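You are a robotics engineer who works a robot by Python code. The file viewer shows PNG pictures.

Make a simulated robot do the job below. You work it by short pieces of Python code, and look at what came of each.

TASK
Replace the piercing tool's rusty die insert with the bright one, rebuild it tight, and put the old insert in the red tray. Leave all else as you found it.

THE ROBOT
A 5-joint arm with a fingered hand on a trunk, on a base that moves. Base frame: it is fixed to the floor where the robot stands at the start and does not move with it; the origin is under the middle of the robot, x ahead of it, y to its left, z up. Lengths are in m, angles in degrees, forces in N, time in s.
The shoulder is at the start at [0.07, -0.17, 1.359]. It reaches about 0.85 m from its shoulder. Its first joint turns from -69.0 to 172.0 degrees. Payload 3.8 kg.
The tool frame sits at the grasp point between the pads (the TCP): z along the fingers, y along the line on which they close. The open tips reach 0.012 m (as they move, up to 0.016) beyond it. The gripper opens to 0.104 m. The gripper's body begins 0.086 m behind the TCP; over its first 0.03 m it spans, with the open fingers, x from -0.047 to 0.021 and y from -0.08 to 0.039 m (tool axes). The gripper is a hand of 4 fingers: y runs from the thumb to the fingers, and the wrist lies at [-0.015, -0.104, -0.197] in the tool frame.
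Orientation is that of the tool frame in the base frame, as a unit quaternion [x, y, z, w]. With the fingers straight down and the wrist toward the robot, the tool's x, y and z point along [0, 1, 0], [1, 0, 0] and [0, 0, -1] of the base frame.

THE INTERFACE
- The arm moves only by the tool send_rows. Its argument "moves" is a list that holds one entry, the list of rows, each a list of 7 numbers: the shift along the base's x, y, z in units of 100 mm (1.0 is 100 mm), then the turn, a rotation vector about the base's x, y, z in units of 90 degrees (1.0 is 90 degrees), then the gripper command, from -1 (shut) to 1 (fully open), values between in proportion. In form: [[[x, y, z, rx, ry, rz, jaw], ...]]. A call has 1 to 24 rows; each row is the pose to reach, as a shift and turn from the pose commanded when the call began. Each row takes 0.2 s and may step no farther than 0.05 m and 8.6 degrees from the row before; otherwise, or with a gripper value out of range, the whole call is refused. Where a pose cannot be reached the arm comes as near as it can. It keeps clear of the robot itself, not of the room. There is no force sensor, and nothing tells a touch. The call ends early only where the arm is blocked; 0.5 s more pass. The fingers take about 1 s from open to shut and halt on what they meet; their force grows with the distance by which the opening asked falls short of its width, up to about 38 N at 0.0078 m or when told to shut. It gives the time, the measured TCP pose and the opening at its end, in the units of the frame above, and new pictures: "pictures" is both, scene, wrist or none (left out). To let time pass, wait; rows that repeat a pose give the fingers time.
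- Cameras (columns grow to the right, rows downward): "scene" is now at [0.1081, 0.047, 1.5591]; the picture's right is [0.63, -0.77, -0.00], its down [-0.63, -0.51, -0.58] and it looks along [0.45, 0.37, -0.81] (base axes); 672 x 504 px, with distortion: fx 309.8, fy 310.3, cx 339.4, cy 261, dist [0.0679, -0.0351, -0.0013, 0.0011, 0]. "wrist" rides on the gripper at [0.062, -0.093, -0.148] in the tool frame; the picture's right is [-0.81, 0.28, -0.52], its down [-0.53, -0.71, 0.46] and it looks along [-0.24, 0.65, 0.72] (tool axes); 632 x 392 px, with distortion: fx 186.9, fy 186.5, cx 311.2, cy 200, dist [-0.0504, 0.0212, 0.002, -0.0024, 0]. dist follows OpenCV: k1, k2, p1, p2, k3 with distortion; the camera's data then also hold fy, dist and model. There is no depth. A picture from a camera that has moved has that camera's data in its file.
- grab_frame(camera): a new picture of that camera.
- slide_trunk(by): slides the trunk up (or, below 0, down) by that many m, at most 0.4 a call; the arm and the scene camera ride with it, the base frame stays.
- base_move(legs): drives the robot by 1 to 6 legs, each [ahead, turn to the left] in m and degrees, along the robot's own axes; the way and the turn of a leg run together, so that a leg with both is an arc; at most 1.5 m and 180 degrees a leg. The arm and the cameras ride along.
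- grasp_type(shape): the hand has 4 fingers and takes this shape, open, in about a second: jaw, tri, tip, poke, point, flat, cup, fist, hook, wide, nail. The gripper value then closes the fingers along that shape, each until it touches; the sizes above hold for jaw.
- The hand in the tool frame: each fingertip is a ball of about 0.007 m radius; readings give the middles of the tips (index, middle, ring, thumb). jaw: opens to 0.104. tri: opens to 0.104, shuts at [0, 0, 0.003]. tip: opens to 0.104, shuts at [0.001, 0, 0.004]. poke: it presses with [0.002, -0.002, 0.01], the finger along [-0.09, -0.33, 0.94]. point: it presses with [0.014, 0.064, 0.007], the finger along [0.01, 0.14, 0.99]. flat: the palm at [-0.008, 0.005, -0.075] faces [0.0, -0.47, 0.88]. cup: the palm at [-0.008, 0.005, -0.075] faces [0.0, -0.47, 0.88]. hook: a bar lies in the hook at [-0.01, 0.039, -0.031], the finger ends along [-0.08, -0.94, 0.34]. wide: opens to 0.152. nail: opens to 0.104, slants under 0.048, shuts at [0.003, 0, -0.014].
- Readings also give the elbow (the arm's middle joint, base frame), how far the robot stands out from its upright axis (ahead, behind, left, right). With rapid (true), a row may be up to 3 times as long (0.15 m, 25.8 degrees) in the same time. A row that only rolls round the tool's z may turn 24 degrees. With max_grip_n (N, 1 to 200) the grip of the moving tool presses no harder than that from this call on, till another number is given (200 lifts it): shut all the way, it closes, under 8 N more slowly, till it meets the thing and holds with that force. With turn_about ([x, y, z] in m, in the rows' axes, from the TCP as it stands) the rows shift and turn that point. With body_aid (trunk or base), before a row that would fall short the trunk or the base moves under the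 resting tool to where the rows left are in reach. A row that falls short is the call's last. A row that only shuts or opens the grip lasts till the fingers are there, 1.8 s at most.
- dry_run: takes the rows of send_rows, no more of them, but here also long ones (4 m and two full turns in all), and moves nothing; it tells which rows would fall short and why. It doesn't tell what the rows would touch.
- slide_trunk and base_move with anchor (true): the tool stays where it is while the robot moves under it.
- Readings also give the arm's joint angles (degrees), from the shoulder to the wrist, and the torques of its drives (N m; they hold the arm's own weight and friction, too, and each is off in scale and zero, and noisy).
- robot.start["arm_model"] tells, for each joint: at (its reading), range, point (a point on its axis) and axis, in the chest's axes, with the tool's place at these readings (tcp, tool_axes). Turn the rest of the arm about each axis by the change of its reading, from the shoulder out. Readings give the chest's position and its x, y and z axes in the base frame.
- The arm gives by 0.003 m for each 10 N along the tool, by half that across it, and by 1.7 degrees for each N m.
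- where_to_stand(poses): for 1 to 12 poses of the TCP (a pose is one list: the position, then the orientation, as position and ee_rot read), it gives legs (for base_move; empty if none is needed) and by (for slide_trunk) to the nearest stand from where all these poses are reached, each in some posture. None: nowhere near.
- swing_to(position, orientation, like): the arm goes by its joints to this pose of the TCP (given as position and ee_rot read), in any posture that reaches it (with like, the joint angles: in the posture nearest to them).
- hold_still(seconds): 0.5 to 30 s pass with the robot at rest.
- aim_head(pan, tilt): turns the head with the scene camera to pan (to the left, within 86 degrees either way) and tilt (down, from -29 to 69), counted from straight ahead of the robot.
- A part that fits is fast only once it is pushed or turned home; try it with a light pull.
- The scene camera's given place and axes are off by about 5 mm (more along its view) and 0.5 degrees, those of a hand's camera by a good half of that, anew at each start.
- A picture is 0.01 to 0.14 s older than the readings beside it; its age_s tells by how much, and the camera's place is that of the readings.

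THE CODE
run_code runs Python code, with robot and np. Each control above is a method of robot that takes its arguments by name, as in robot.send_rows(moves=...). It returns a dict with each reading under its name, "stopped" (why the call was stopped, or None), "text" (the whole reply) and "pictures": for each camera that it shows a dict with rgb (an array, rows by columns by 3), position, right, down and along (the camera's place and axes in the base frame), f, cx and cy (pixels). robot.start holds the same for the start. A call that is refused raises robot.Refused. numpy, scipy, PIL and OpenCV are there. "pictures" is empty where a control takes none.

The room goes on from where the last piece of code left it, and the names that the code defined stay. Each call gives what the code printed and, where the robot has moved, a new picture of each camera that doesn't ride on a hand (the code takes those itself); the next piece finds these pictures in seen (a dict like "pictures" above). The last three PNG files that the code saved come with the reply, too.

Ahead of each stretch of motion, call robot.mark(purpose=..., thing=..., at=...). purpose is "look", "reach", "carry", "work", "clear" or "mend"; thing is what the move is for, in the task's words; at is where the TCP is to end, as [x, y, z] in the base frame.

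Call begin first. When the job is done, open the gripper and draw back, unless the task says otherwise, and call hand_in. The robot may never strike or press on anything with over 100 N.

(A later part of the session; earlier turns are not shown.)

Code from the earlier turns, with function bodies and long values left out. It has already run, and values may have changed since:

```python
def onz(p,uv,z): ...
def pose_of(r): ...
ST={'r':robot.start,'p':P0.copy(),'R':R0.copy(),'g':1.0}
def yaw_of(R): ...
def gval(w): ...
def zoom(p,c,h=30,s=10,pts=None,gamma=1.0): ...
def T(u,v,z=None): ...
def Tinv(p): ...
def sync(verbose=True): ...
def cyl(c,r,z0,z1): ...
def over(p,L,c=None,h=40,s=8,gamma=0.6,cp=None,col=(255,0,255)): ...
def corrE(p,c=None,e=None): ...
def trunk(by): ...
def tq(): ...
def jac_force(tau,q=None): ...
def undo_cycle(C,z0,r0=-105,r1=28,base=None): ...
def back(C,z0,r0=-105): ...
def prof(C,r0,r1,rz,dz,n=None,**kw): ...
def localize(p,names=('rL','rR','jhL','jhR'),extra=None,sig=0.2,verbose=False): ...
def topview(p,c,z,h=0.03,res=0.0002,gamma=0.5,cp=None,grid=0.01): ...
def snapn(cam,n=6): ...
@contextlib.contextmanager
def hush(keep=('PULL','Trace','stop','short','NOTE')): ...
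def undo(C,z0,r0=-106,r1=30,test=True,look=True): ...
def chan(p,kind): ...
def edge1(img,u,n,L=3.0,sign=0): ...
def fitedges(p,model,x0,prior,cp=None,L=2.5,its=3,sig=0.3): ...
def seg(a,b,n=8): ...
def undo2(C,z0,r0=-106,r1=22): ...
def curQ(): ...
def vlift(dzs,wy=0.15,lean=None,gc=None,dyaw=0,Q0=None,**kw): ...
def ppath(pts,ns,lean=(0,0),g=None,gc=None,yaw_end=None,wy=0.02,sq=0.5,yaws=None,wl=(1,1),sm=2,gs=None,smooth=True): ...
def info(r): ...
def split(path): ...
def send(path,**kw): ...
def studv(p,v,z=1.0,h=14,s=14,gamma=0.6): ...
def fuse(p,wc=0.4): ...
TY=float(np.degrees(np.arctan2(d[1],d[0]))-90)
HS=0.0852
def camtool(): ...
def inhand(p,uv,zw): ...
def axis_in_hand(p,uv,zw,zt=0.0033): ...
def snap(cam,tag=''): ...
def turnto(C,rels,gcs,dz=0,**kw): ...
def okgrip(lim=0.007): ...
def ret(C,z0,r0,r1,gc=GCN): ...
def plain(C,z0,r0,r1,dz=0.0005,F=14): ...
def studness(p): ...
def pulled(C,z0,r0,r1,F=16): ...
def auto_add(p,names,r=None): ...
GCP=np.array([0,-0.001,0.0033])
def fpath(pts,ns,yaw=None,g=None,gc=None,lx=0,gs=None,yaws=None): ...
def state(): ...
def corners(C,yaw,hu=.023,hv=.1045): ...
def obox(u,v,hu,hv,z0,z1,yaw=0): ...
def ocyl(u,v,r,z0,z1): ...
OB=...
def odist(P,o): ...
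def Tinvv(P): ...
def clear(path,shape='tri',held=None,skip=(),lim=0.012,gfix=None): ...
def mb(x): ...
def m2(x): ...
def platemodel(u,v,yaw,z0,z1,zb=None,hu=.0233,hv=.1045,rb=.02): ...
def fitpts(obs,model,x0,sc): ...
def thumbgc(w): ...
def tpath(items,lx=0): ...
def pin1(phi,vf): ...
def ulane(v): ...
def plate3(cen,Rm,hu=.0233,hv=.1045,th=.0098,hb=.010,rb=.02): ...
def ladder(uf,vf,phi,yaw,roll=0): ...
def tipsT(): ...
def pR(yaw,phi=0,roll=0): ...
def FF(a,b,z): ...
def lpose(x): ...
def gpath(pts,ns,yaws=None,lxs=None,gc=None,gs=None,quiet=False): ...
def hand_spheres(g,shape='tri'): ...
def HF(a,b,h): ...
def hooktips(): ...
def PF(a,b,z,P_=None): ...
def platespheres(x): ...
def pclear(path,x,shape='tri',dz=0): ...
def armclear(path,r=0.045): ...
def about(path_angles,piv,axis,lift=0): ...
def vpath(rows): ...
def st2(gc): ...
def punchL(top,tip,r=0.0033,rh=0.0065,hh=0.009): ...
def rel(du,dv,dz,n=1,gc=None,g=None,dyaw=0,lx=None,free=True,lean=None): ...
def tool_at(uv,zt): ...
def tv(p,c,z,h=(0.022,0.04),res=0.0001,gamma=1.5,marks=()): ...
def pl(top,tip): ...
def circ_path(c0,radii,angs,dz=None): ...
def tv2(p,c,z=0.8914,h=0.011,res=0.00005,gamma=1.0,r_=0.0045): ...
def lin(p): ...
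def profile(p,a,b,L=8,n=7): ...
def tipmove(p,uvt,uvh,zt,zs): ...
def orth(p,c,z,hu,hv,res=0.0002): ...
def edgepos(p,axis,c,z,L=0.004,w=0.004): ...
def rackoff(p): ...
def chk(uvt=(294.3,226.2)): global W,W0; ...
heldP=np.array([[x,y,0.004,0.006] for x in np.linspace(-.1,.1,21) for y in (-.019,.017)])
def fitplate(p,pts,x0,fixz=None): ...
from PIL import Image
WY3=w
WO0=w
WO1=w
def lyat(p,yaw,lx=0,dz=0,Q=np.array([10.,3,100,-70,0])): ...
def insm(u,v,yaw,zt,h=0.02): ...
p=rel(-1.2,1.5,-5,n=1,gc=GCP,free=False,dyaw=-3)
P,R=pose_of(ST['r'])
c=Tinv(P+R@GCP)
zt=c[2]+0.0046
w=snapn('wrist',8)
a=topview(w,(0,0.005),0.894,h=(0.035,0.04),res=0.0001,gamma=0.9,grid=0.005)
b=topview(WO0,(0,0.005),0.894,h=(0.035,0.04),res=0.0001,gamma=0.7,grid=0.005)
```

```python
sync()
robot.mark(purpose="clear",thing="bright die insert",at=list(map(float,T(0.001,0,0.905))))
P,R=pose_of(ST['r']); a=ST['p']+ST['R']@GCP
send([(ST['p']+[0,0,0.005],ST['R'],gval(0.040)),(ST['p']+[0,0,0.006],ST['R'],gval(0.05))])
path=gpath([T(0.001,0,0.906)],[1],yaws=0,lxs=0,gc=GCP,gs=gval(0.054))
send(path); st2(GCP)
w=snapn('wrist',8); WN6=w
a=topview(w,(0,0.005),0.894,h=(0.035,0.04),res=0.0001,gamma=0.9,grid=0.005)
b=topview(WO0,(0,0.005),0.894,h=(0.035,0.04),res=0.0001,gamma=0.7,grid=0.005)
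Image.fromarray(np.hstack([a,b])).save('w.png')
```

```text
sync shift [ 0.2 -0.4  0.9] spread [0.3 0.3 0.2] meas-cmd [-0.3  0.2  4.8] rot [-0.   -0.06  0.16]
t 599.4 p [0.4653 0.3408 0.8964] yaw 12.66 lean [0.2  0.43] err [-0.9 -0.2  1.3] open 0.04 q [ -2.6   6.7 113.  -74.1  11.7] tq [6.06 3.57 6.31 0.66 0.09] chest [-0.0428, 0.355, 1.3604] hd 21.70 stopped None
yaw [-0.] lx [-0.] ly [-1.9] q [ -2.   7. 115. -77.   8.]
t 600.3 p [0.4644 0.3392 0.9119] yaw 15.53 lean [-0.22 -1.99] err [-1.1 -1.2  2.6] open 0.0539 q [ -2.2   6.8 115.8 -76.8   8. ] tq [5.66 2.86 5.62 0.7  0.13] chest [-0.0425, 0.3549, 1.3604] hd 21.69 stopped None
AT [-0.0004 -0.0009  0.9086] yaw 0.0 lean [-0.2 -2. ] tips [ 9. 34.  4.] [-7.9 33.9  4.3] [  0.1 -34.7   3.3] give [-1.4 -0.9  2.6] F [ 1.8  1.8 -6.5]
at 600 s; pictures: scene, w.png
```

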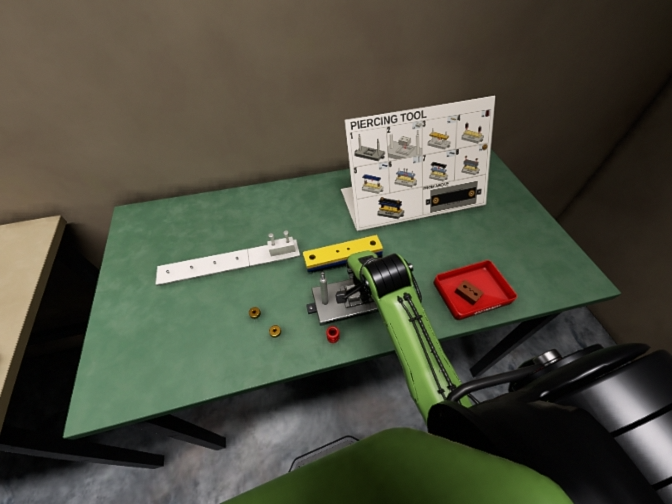

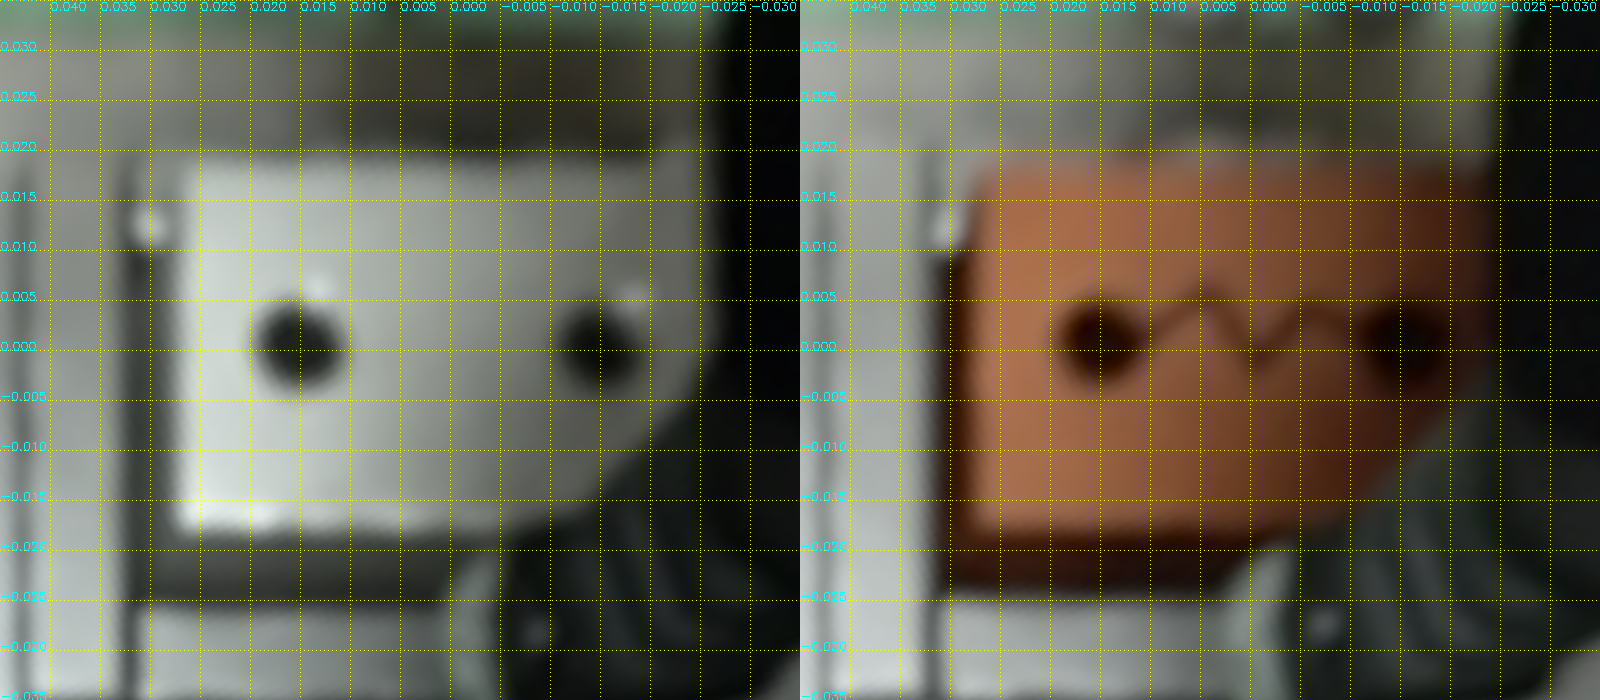

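```python
sync()
OB['new']=('b',0,0,0.018,0.027,0.87,0.8945,0)
robot.mark(purpose="reach",thing="yellow plate",at=list(map(float,T(0.128,0.0056,0.893))))
path=gpath([T(0.02,0.001,0.927),T(0.10,0.004,0.935),T(0.125,0.0056,0.926),T(0.129,0.0058,0.91)],[1,3,1,1],yaws=[0,0.5,0.8,0.8],lxs=[0,-0.7,-1,-1],gc=GCP,gs=[gval(0.058)]+[gval(0.062)]*3)
clear(path,lim=0.015)
send(path); t0=tq(); st2(GCP); sync()
w=snapn('wrist',6); WY5=w
Image.fromarray(over(w,platemodel(0.1266,0.0056,0.8,0.887,0.8985,hu=0.024),c=(290,240),h=(110,80),s=6,gamma=0.8)).save('w.png')
```

```text
sync shift [-0.2 -0.   0.2] spread [0.4 0.4 0.3] meas-cmd [-0.9 -1.2  2.4] rot [-0.06 -0.24  0.03]
yaw [-0.   0.2  0.3  0.5  0.8  0.8] lx [-0.  -0.2 -0.5 -0.7 -1.  -1. ] ly [-2.2 -2.4 -2.5 -2.6 -2.5 -2.4] q [ 19.   6.  89. -70.   5.]
clearances mm: {'black/thumb': (np.float64(7.6), 5), 'black/finger': (np.float64(11.4), 5)}
t 601.9 p [0.5852 0.3798 0.9144] yaw 16.28 lean [-0.89 -2.34] err [-2.  -0.4  1.1] open 0.0626 q [ 18.4   5.5  90.  -70.8   4.8] tq [10.81  2.45  6.76  0.8   0.12] chest [-0.0427, 0.3549, 1.3605] hd 21.69 stopped None
AT [0.1269 0.0059 0.9111] yaw 0.8 lean [-0.9 -2.3] tips [ 8.6 36.4  4. ] [-7.9 38.6  3.9] [  0.  -38.9   3.4] give [-2.1  0.1  1.1] F [0. 0. 0.]
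sync shift [-0.1  0.2 -0.1] spread [0.6 0.4 0.5] meas-cmd [-1.9 -0.7  1.2] rot [ 0.01  0.12 -0.02]
at 602 s; pictures: scene, w.png
```

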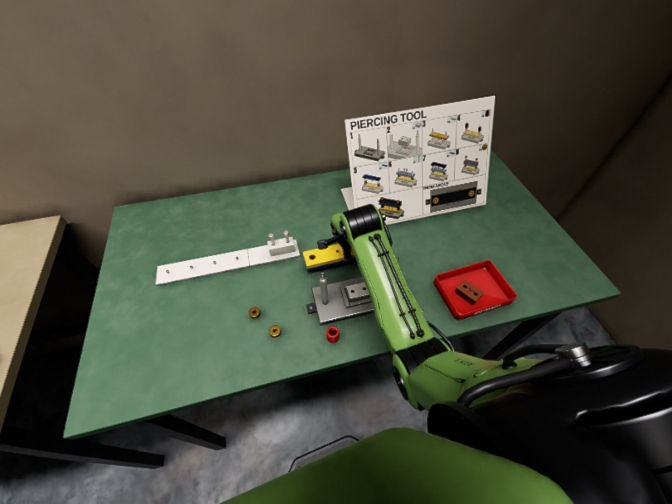

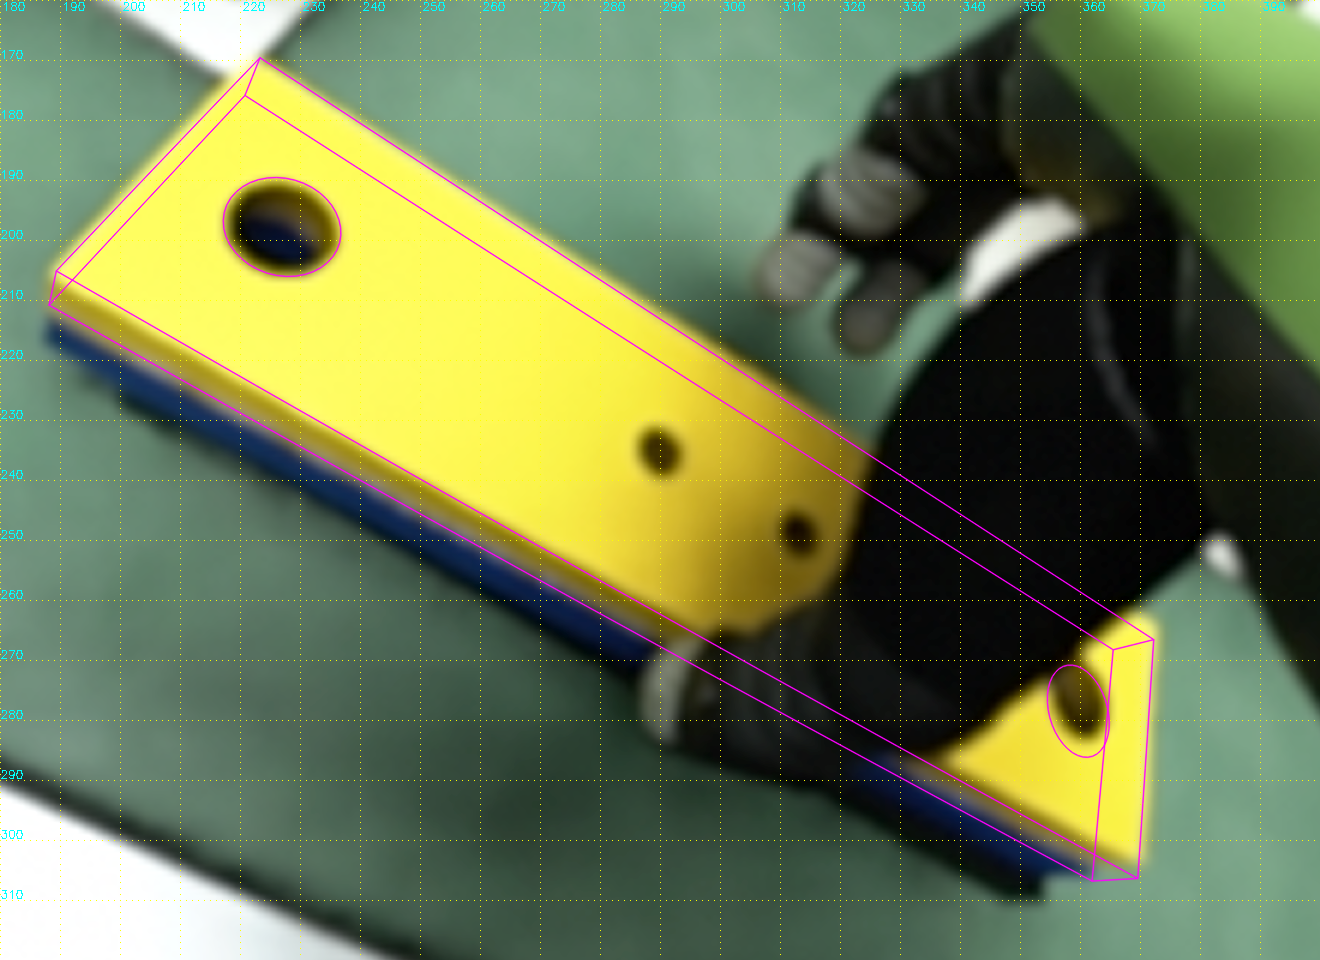

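```python
xy=fitplate(w,[((226.5,198),(0,HS,0)),((359.7,276.5),(0,-HS,0)),((289.8,235.3),(0,0.015,0)),((313,249),(0,-0.015,0))],[0.1266,0.0056,0.8985,0.8,0])
p=gpath([T(xy[0]+0.003,xy[1],0.8925)],[2],yaws=xy[3],lxs=-1,gc=GCP,gs=gval(0.058))
send(p); t0=tq(); st2(GCP)
```

```text
[0.1274 0.0059 0.8986 1.7677 0.0264] [ 0.1 -0.1  0.1 -0.1 -0.1  0.1 -0.   0.1  0. ]
yaw [1.3 1.8] lx [-1. -1.] ly [-2.6 -2.9] q [ 18.   5.  86. -67.   4.]
t 602.7 p [0.5887 0.3804 0.8969] yaw 17.12 lean [-1.19 -2.97] err [ 0.2 -0.3  1.1] open 0.0574 q [ 18.2   5.4  86.5 -66.9   3.6] tq [11.93  3.05  6.43  0.84  0.08] chest [-0.0428, 0.3549, 1.3604] hd 21.69 stopped None
AT [0.1305 0.0055 0.8936] yaw 1.6 lean [-1.2 -3. ] tips [ 9.4 36.1  2.9] [-8.2 36.5  3.6] [ -0.1 -36.    3.1] give [ 0.1 -0.3  1.1] F [0. 0. 0.]
at 603 s; pictures: scene
```

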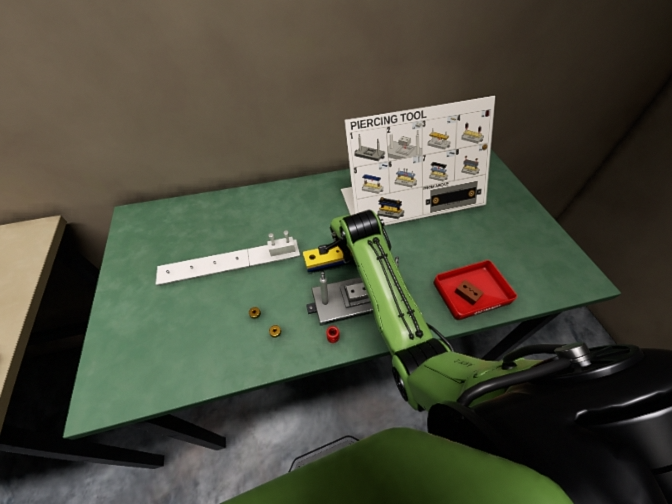

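```python
p=rel(-1.0,0.3,-0.3,n=1,gc=GCP,g=gval(0.052),free=False)
send(p+[(p[-1][0],p[-1][1],-1.)]*2,max_grip_n=20); st2(GCP)
f=np.array(ST['r']['fingertips'])*1000
if abs(f[0][1]-f[1][1])<3 and ST['r']['opening']<0.043 if 'opening' in ST['r'] else abs(f[0][1]-f[1][1])<3:
    robot.mark(purpose="carry",thing="yellow plate",at=list(map(float,T(0.002,0,0.90))))
    trunk(0.02); st2(GCP)
w=snapn('wrist',6); WY6=w
Image.fromarray(zoom(w,(290,240),(110,80),6,gamma=0.8)).save('w.png')
```

```text
yaw 1.8 lean [-1.  -2.8] q [ 18.   5.  87. -67.   4.]
t 605.3 p [0.5887 0.3806 0.8966] yaw 17.12 lean [-1.31 -2.74] err [ 1.3 -0.1  1.1] open 0.0385 q [ 18.1   5.4  86.7 -66.8   3.7] tq [8.89 2.65 5.61 0.24 0.  ] chest [-0.0402, 0.3559, 1.3605] hd 21.69 stopped None
AT [0.1305 0.0057 0.8933] yaw 1.6 lean [-1.3 -2.7] tips [ 9.1 24.3  4.3] [-9.9 23.7  4.3] [  0.2 -32.8   3.7] give [ 1.2 -0.5  1.1] F [-2.7 -0.6 -1.9]
t 606.3 p [0.5877 0.3805 0.9148] yaw 17.10 lean [-0.74 -2.73] err [ 0.3 -0.2 -0.7] open 0.0377 q [ 18.1   5.4  86.7 -67.2   3.7] tq [15.99  3.48  9.99  1.52  0.22] chest [-0.0377, 0.354, 1.3801] hd 21.69 stopped None
AT [0.1295 0.0059 0.9115] yaw 1.6 lean [-0.7 -2.7] tips [ 9.1 24.3  4.3] [-9.9 23.7  4.3] [  0.2 -32.8   3.7] give [ 0.2 -0.3 -0.7] F [-1.9 -0.2  9.7]
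at 606 s; pictures: scene, w.png
```

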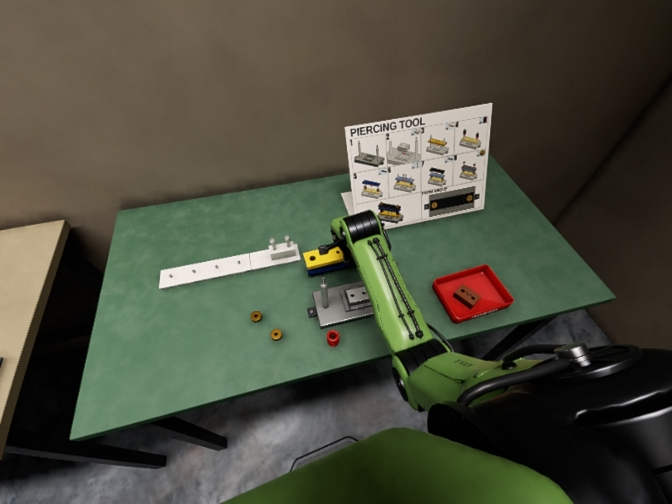

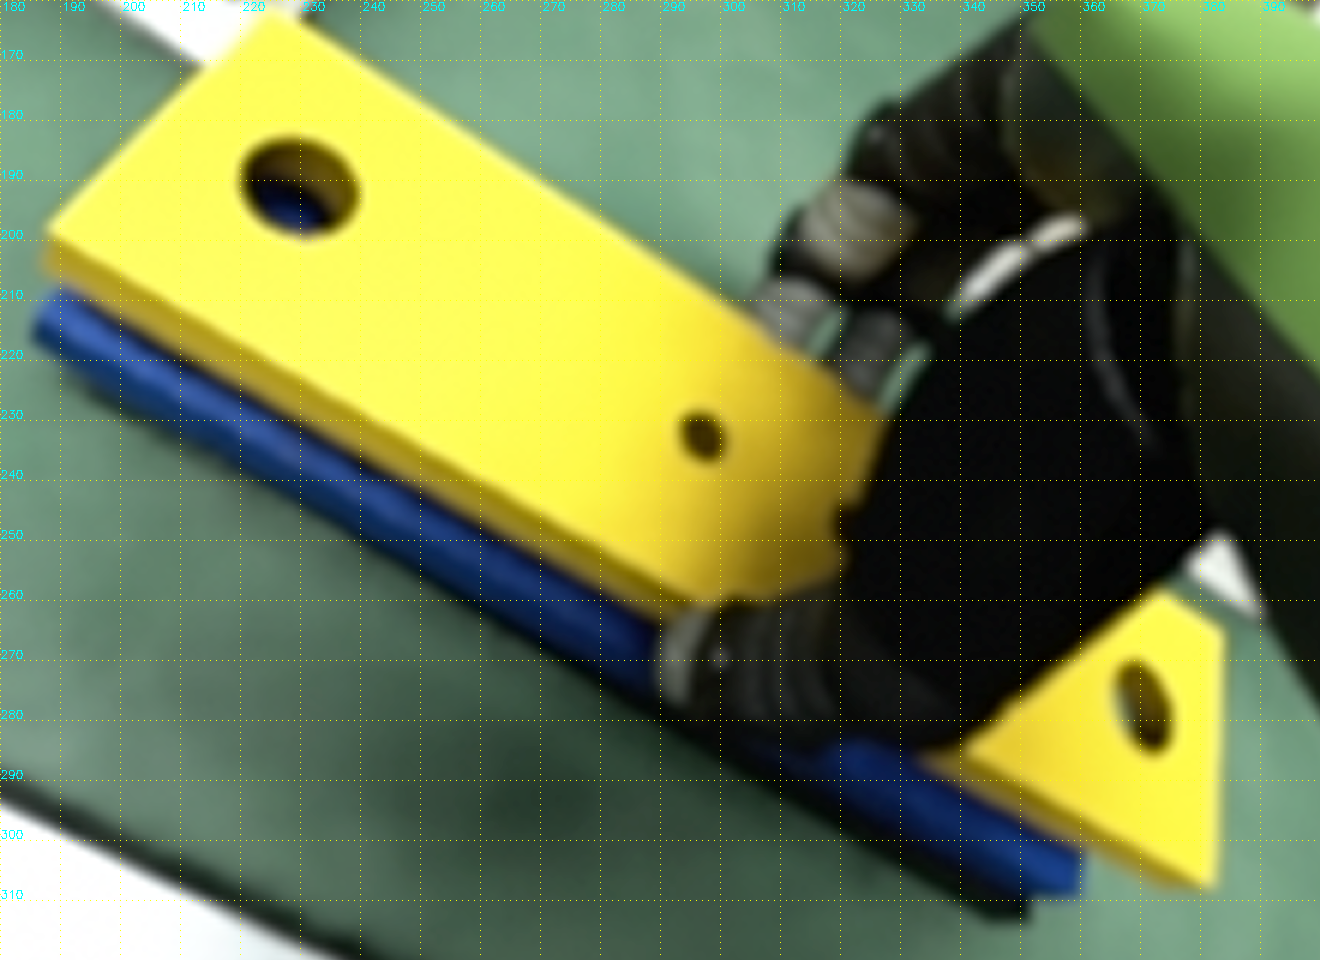

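```python
xy=fitplate(w,[((230,191),(0,HS,0)),((370.5,277.7),(0,-HS,0)),((297,232.8),(0,0.015,0))],[0.127,0.0056,0.917,1.6,0])
P,R=pose_of(ST['r']); c=Tinv(P+R@GCP); off=xy[:3]-c; dyw=xy[3]-(yaw_of(R)-TY); print('off',off.round(4),'dyaw',dyw)
trunk(0.105); sync()
path=gpath([T(0.10,0.004,1.03),T(0.03,0.001,1.032),T(-off[0],-off[1],1.018)],[2,3,2],yaws=[1.2,0.3-dyw,-dyw],lxs=-1,gc=GCP)
clear(path,held=heldP,gfix=gval(0.04),lim=0.02)
send(path); t0=tq(); st2(GCP); sync()
w=snapn('wrist',8); WY7=w; s=snapn('scene',6)
L=[]
for v in(HS,-HS): L+=cyl(T(0,v),0.004,0.98,1.002)+cyl(T(0,v),0.008,0.874,0.978)
Image.fromarray(over(w,L,c=(290,240),h=(110,80),s=6,gamma=0.8)).save('w.png')
Image.fromarray(over(s,L,c=(345,300),h=(45,35),s=12,gamma=0.8)).save('s.png')
```

```text
[ 0.1263  0.0058  0.9163  2.0384 -0.3179] [-0.1  0.  -0.1  0.   0.1 -0.1 -0.2]
off [-0.0033 -0.0001  0.0048] dyaw 0.43939727737387413
t 608.1 p [0.5877 0.3803 1.0193] yaw 17.27 lean [-0.87 -2.92] err [ 0.3 -0.4 -1.2] open 0.0377 q [ 18.    5.4  86.8 -67.2   3.7] tq [15.93  2.64  9.6   1.55  0.25] chest [-0.04, 0.356, 1.4848] hd 21.69 stopped None
sync shift [ 0.4 -0.3  1. ] spread [0.5 0.8 0.4] meas-cmd [-0.1 -0.1 -2.2] rot [-0.11  0.1  -0.01]
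yaw [ 1.5  1.2  0.8  0.3 -0.1 -0.3 -0.4] lx [-1. -1. -1. -1. -1. -1. -1.] ly [-2.8 -2.7 -2.4 -2.1 -1.8 -1.5 -1.2] q [ -3.   7. 113. -73.   9.]
clearances mm: {'studL/HELD': (np.float64(10.2), 6), 'studR/HELD': (np.float64(14.0), 6)}
t 610.7 p [0.467  0.3403 1.0216] yaw 14.96 lean [-0.73 -1.32] err [-0.6 -0.7  0.3] open 0.0379 q [ -3.    6.7 113.7 -73.4   8.9] tq [8.89 2.9  9.67 1.74 0.14] chest [-0.0401, 0.3545, 1.4841] hd 21.69 stopped None
AT [ 0.0025 -0.0005  1.0183] yaw -0.5 lean [-0.7 -1.3] tips [ 9.1 24.3  4.3] [-9.9 23.7  4.3] [  0.2 -32.8   3.7] give [-0.8 -0.5  0.3] F [0. 0. 0.]
sync shift [ 0.1 -0.1 -0. ] spread [0.5 0.9 0.4] meas-cmd [-0.7 -0.7  0.3] rot [-0.15  0.24 -0.1 ]
at 611 s; pictures: scene, w.png, s.png
```

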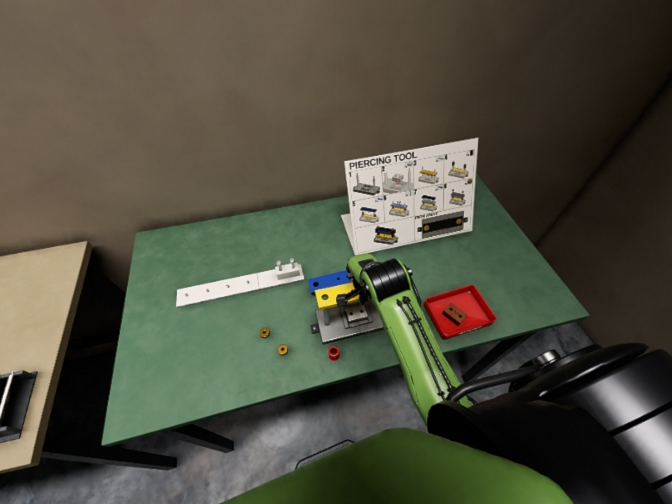

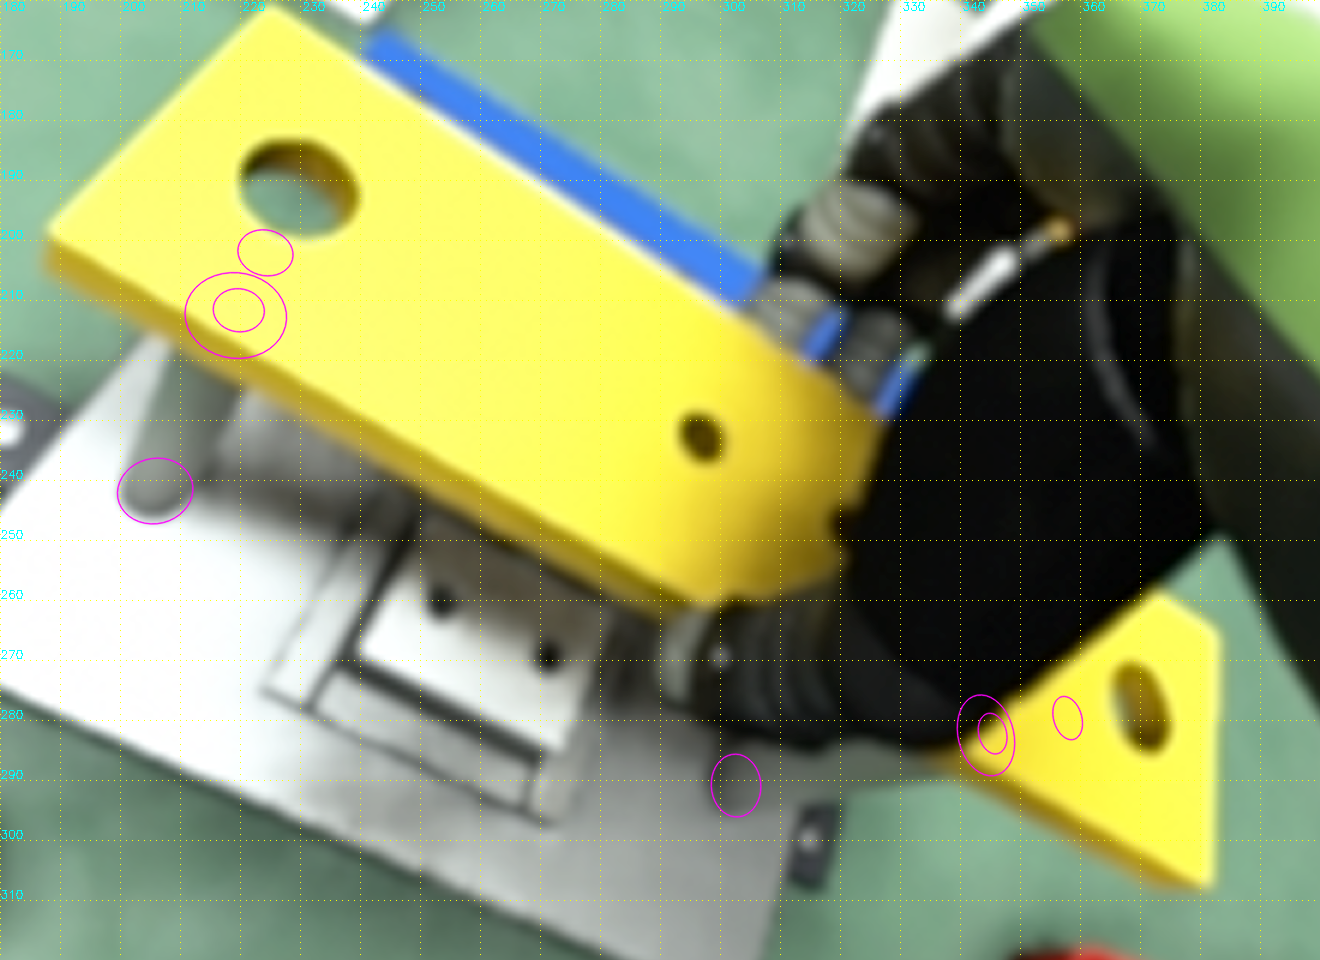

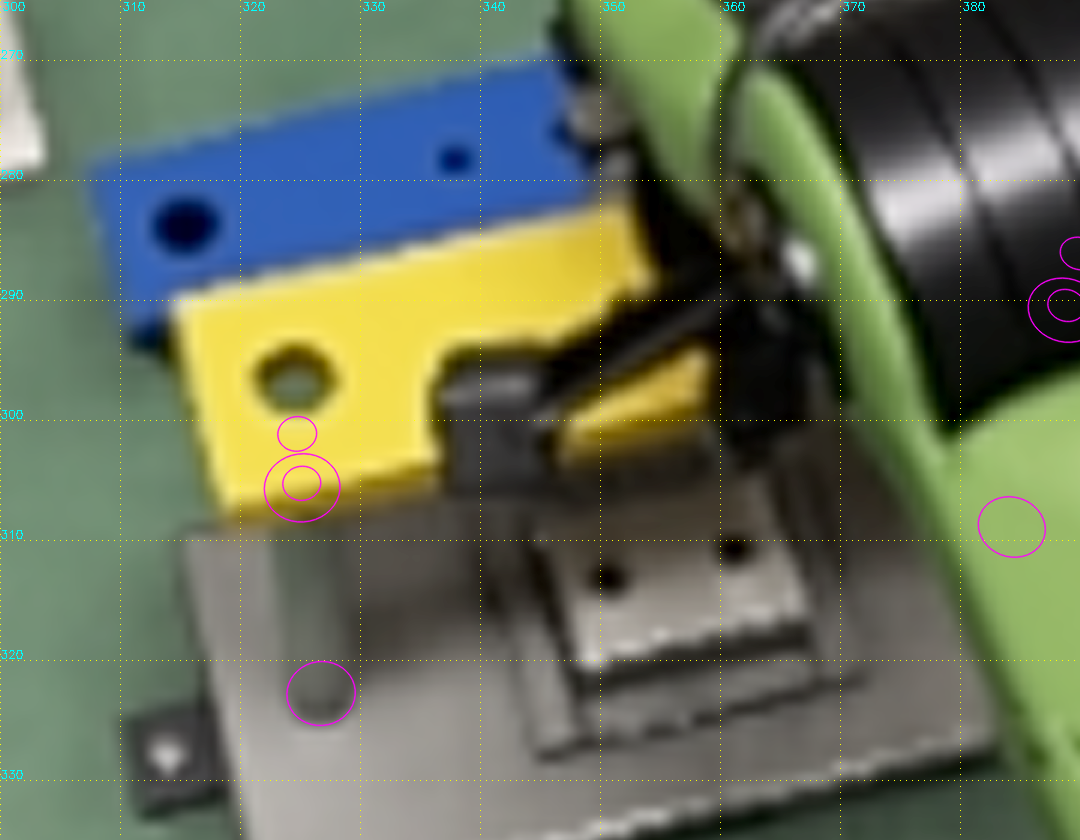

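```python
xy=fitplate(w,[((230,191.3),(0,HS,0)),((370.2,277.8),(0,-HS,0)),((297,232.8),(0,0.015,0))],[0,0,1.023,0,0])
cp=corrE(w); print(Tinv(onz(cp,(253.5,260),0.8945)).round(4),Tinv(onz(cp,(271.5,269.3),0.8945)).round(4))
cp=corrE(WY3); print(Tinv(onz(cp,(247.5,262.6),0.8945)).round(4),Tinv(onz(cp,(264.2,271.2),0.8945)).round(4))
fitplate(WY3,[((231.2,189),(0,HS,0)),((371.7,276.5),(0,-HS,0)),((298.3,230.8),(0,0.015,0))],[0,0,1.048,0,0])
if max(abs(xy[0]),abs(xy[1]))<0.0025:
    trunk(-0.028); st2(GCP)
    w=snapn('wrist',8); WY8=w; s=snapn('scene',6)
    Image.fromarray(np.hstack([zoom(w,(230,190),20,16,gamma=0.8),zoom(w,(372,277),20,16,gamma=0.8)])).save('w.png')
    Image.fromarray(zoom(s,(325,295),20,16,gamma=0.8)).save('s.png')
```

```text
[-0.0002 -0.0006  1.0217 -0.3356  0.6536] [ 0.1  0.1  0.1  0.  -0.2 -0.1  0.3]
[0.0013 0.0158 0.8945] [ 0.0013 -0.0147  0.8945]
[-0.      0.0155  0.8945] [ 0.0002 -0.0145  0.8945]
[-0.0006 -0.0009  1.049   0.1343  0.1354] [ 0.  -0.   0.1 -0.  -0.1  0.1  0.1]
t 611.6 p [0.4672 0.3404 0.9937] yaw 15.12 lean [-0.68 -1.07] err [-0.5 -0.6  0.4] open 0.0379 q [ -3.    6.6 113.7 -73.5   8.8] tq [8.46 2.73 8.73 1.71 0.17] chest [-0.039, 0.3553, 1.4572] hd 21.69 stopped None
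AT [ 0.0027 -0.0004  0.9904] yaw -0.4 lean [-0.7 -1.1] tips [ 9.1 24.3  4.3] [-9.9 23.7  4.3] [  0.2 -32.8   3.7] give [-0.6 -0.4  0.4] F [ 1.3  0.9 -3. ]
at 612 s; pictures: scene, w.png, s.png
```

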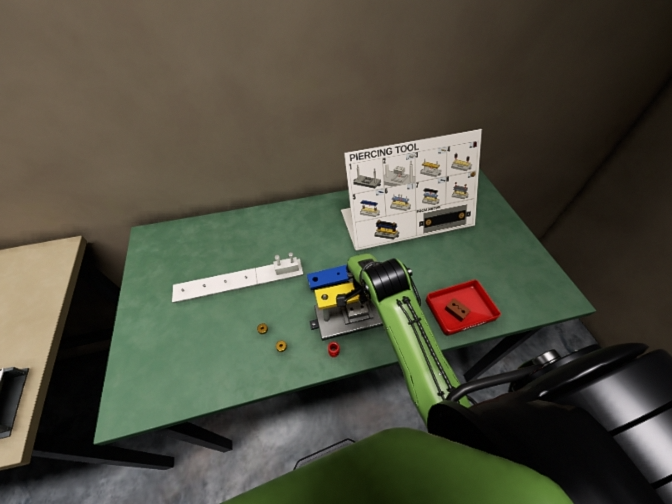

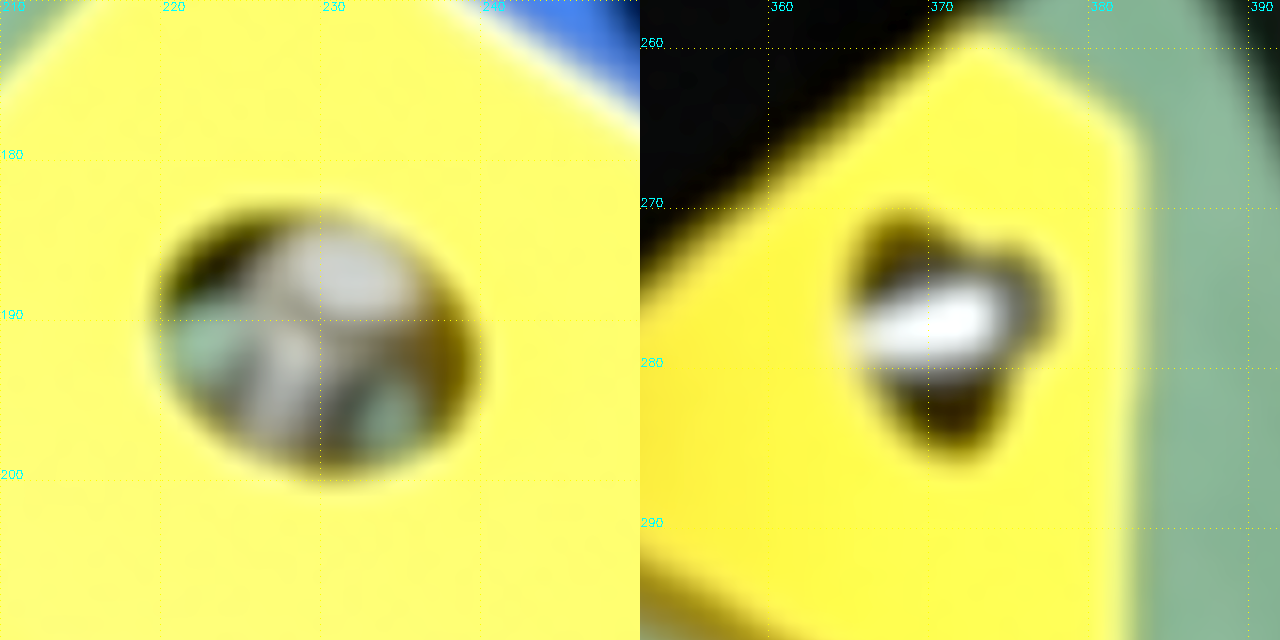

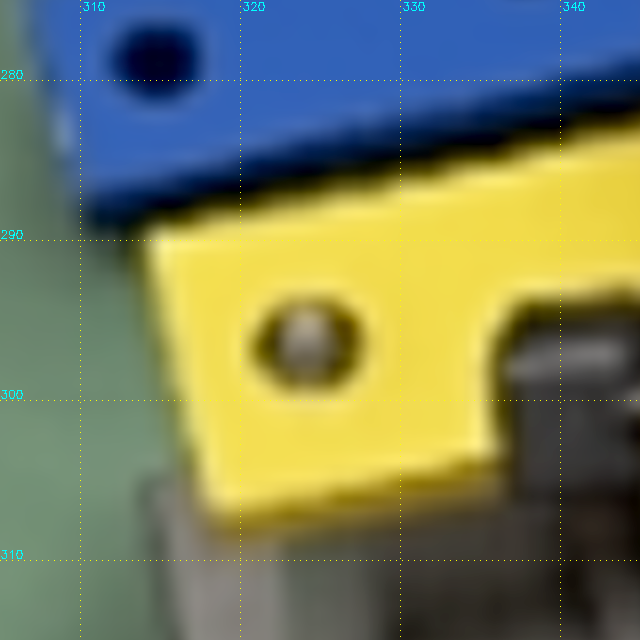

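```python
xy=fitplate(w,[((229.9,191.5),(0,HS,0)),((370.2,277.9),(0,-HS,0)),((297,232.9),(0,0.015,0))],[0,0,0.994,0,0])
cp=corrE(w)
for zs in (0.999,1.0005,1.002):
    print(zs,'L',Tinv(onz(cp,(232,186.7),zs)).round(4),'R',Tinv(onz(cp,(374.8,275.7),zs)).round(4))
for s_ in(1,-1): print(Tinv(T(xy[0],xy[1],xy[2])+pR(xy[3],xy[4],0)@np.array([0,s_*HS,0])).round(4))
```

```text
[-0.     -0.0007  0.9939 -0.2447  0.7359] [ 0.1  0.   0.2 -0.  -0.2 -0.   0.4]
0.999 L [0.0029 0.0852 0.999 ] R [ 0.0011 -0.0859  0.999 ]
1.0005 L [0.002  0.085  1.0005] R [ 0.0001 -0.0843  1.0005]
1.002 L [0.001  0.0848 1.002 ] R [-0.0009 -0.0827  1.002 ]
[0.0003 0.0845 0.995 ]
[-0.0004 -0.0859  0.9928]
at 612 s; pictures: none, as the robot has not moved
```

```python
trunk(-0.012); st2(GCP)
w=snapn('wrist',6)
Image.fromarray(zoom(w,(290,240),(110,80),6,gamma=0.8)).save('w.png')
```

```text
t 612.3 p [0.4678 0.339  0.981 ] yaw 14.96 lean [-0.66 -1.23] err [ 0.1 -2.  -0.3] open 0.0378 q [ -3.    6.7 113.8 -73.5   8.9] tq [9.12 3.3  9.64 1.51 0.11] chest [-0.0387, 0.3551, 1.4449] hd 21.69 stopped None
AT [ 0.0029 -0.0019  0.9777] yaw -0.5 lean [-0.7 -1.2] tips [ 9.1 24.3  4.3] [-9.9 23.7  4.3] [  0.2 -32.8   3.7] give [-0.4 -1.9 -0.3] F [-0.6 -1.2  0.6]
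at 612 s; pictures: scene, w.png
```

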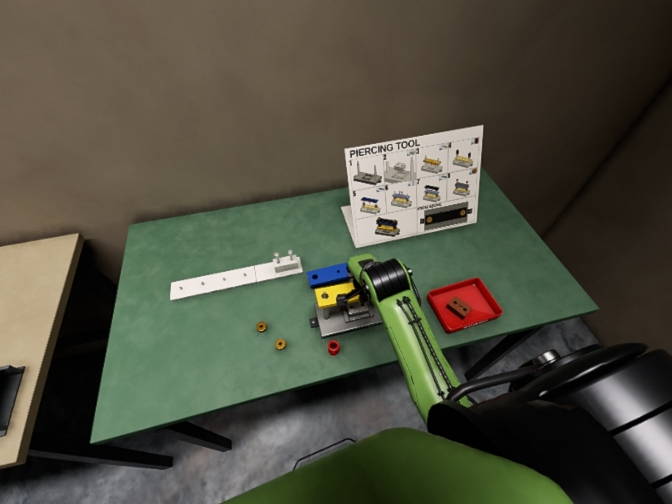

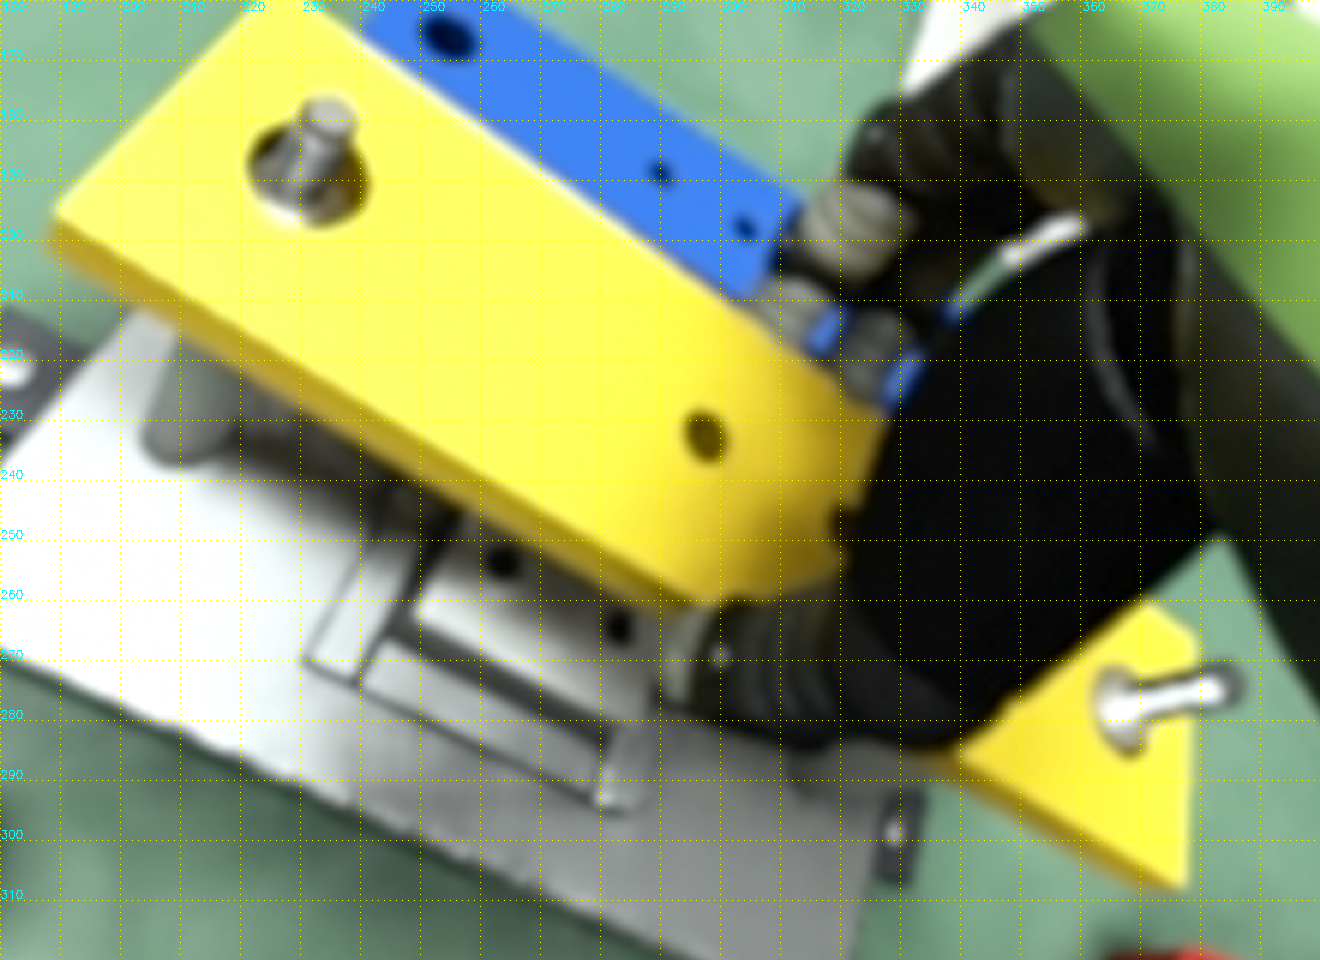

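```python
w=snapn('wrist',10); s=snapn('scene',8)
Image.fromarray(np.hstack([zoom(w,(232,186),20,16,gamma=0.9),zoom(w,(372,277),20,16,gamma=0.9)])).save('w.png')
Image.fromarray(zoom(s,(325,295),20,16,gamma=0.8)).save('s.png')
xy=fitplate(w,[((231.2,189.3),(0,HS,0)),((366.8,278.6),(0,-HS,0)),((297.6,232.8),(0,0.015,0))],[0,0,0.982,0,0])
for s_ in(1,-1): print(Tinv(T(xy[0],xy[1],xy[2])+pR(xy[3],xy[4],0)@np.array([0,s_*HS,0])).round(4))
cp=corrE(w)
for zs in (0.999,1.0005,1.002):
    print(zs,'L',Tinv(onz(cp,(234.5,179.2),zs)).round(4),'R',Tinv(onz(cp,(384,274.3),zs)).round(4))
```

```text
[ 0.0004 -0.0012  0.9802 -0.8216  2.8068] [ 0.3  0.2  0.6  0.  -0.8 -0.3  1.4]
[0.0016 0.0839 0.9843]
[-0.0009 -0.0863  0.976 ]
0.999 L [0.002  0.0853 0.999 ] R [ 0.0001 -0.0862  0.999 ]
1.0005 L [0.0009 0.0851 1.0005] R [-0.0009 -0.0845  1.0005]
1.002 L [-0.0002  0.0849  1.002 ] R [-0.0019 -0.0827  1.002 ]
at 612 s; pictures: w.png, s.png
```

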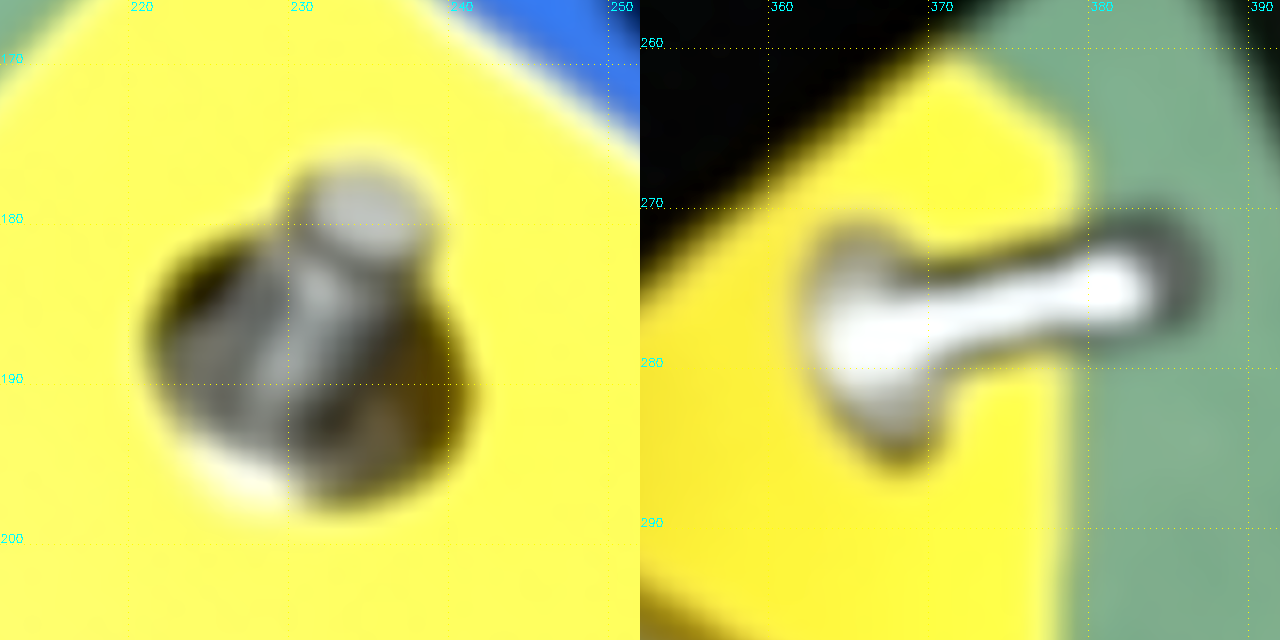

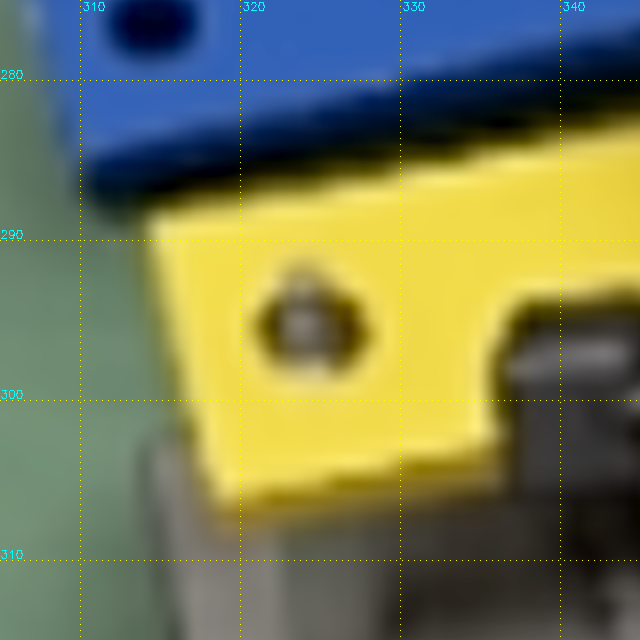

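```python
sync()
p=rel(0.3,1.6,0,n=1,gc=GCP,free=False)
send(p); st2(GCP)
w=snapn('wrist',10)
Image.fromarray(np.hstack([zoom(w,(232,186),20,16,gamma=0.9),zoom(w,(372,277),20,16,gamma=0.9)])).save('w.png')
```

```text
sync shift [-0.4 -1.   1.3] spread [0.5 0.9 0.4] meas-cmd [ 0.6 -1.  -1.5] rot [-0.08  0.34 -0.1 ]
yaw -0.4 lean [-1.  -1.2] q [ -3.   7. 113. -73.   9.]
t 612.8 p [0.4672 0.3422 0.9818] yaw 15.12 lean [-0.63 -1.39] err [ 0.1  0.6 -0.7] open 0.0378 q [ -2.9   6.5 113.6 -73.5   8.7] tq [9.64 2.59 9.9  1.56 0.19] chest [-0.0393, 0.355, 1.4455] hd 21.69 stopped None
AT [0.0032 0.0013 0.9785] yaw -0.4 lean [-0.6 -1.4] tips [ 9.1 24.3  4.3] [-9.9 23.7  4.3] [  0.2 -32.8   3.7] give [ 0.3  0.6 -0.7] F [-1.2  0.5  1.2]
at 613 s; pictures: scene, w.png
```

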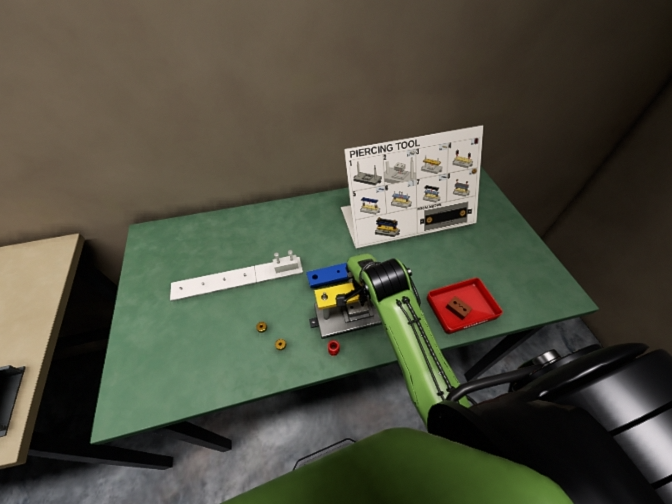

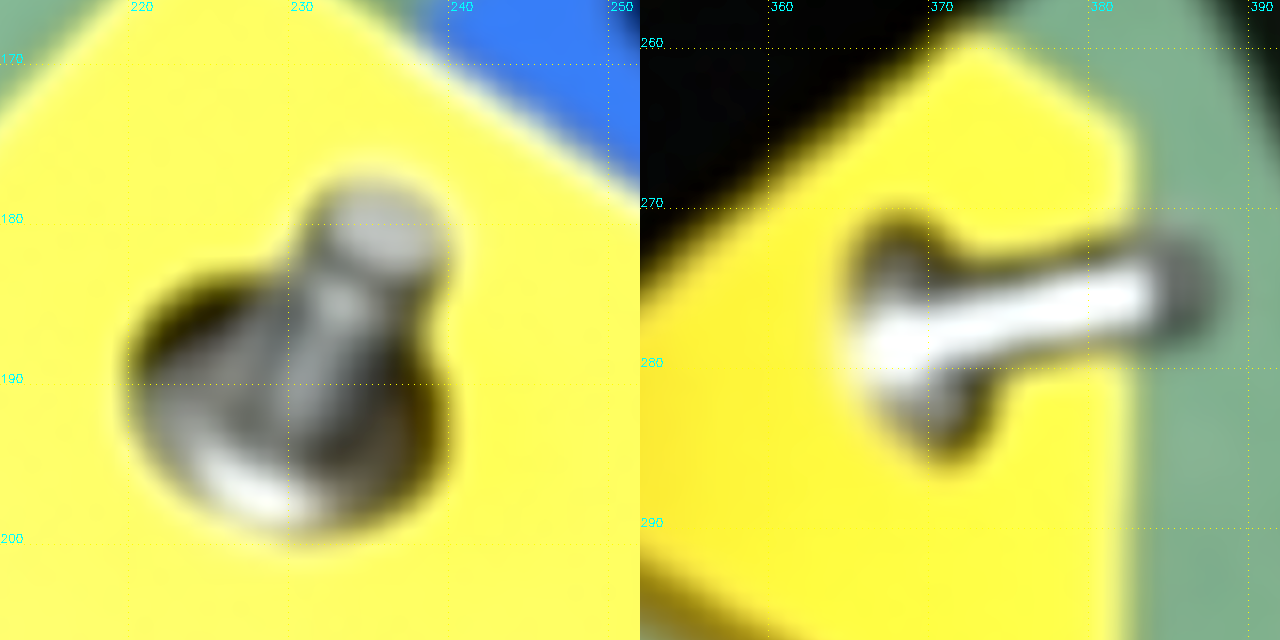

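```python
trunk(-0.03); st2(GCP)
w=snapn('wrist',6)
Image.fromarray(zoom(w,(290,240),(110,80),6,gamma=0.8)).save('w.png')
```

```text
t 613.8 p [0.4678 0.3415 0.9527] yaw 15.12 lean [-0.74 -1.16] err [ 0.7 -0.1  0.2] open 0.0378 q [ -2.9   6.5 113.5 -73.3   8.7] tq [8.09 2.59 9.04 1.69 0.19] chest [-0.0391, 0.3549, 1.4141] hd 21.69 stopped None
AT [0.0036 0.0005 0.9494] yaw -0.4 lean [-0.7 -1.2] tips [ 9.1 24.3  4.3] [-9.9 23.7  4.3] [ -1.9 -33.3   2.2] give [ 0.6 -0.3  0.2] F [ 0.3  1.1 -2.1]
at 614 s; pictures: scene, w.png
```

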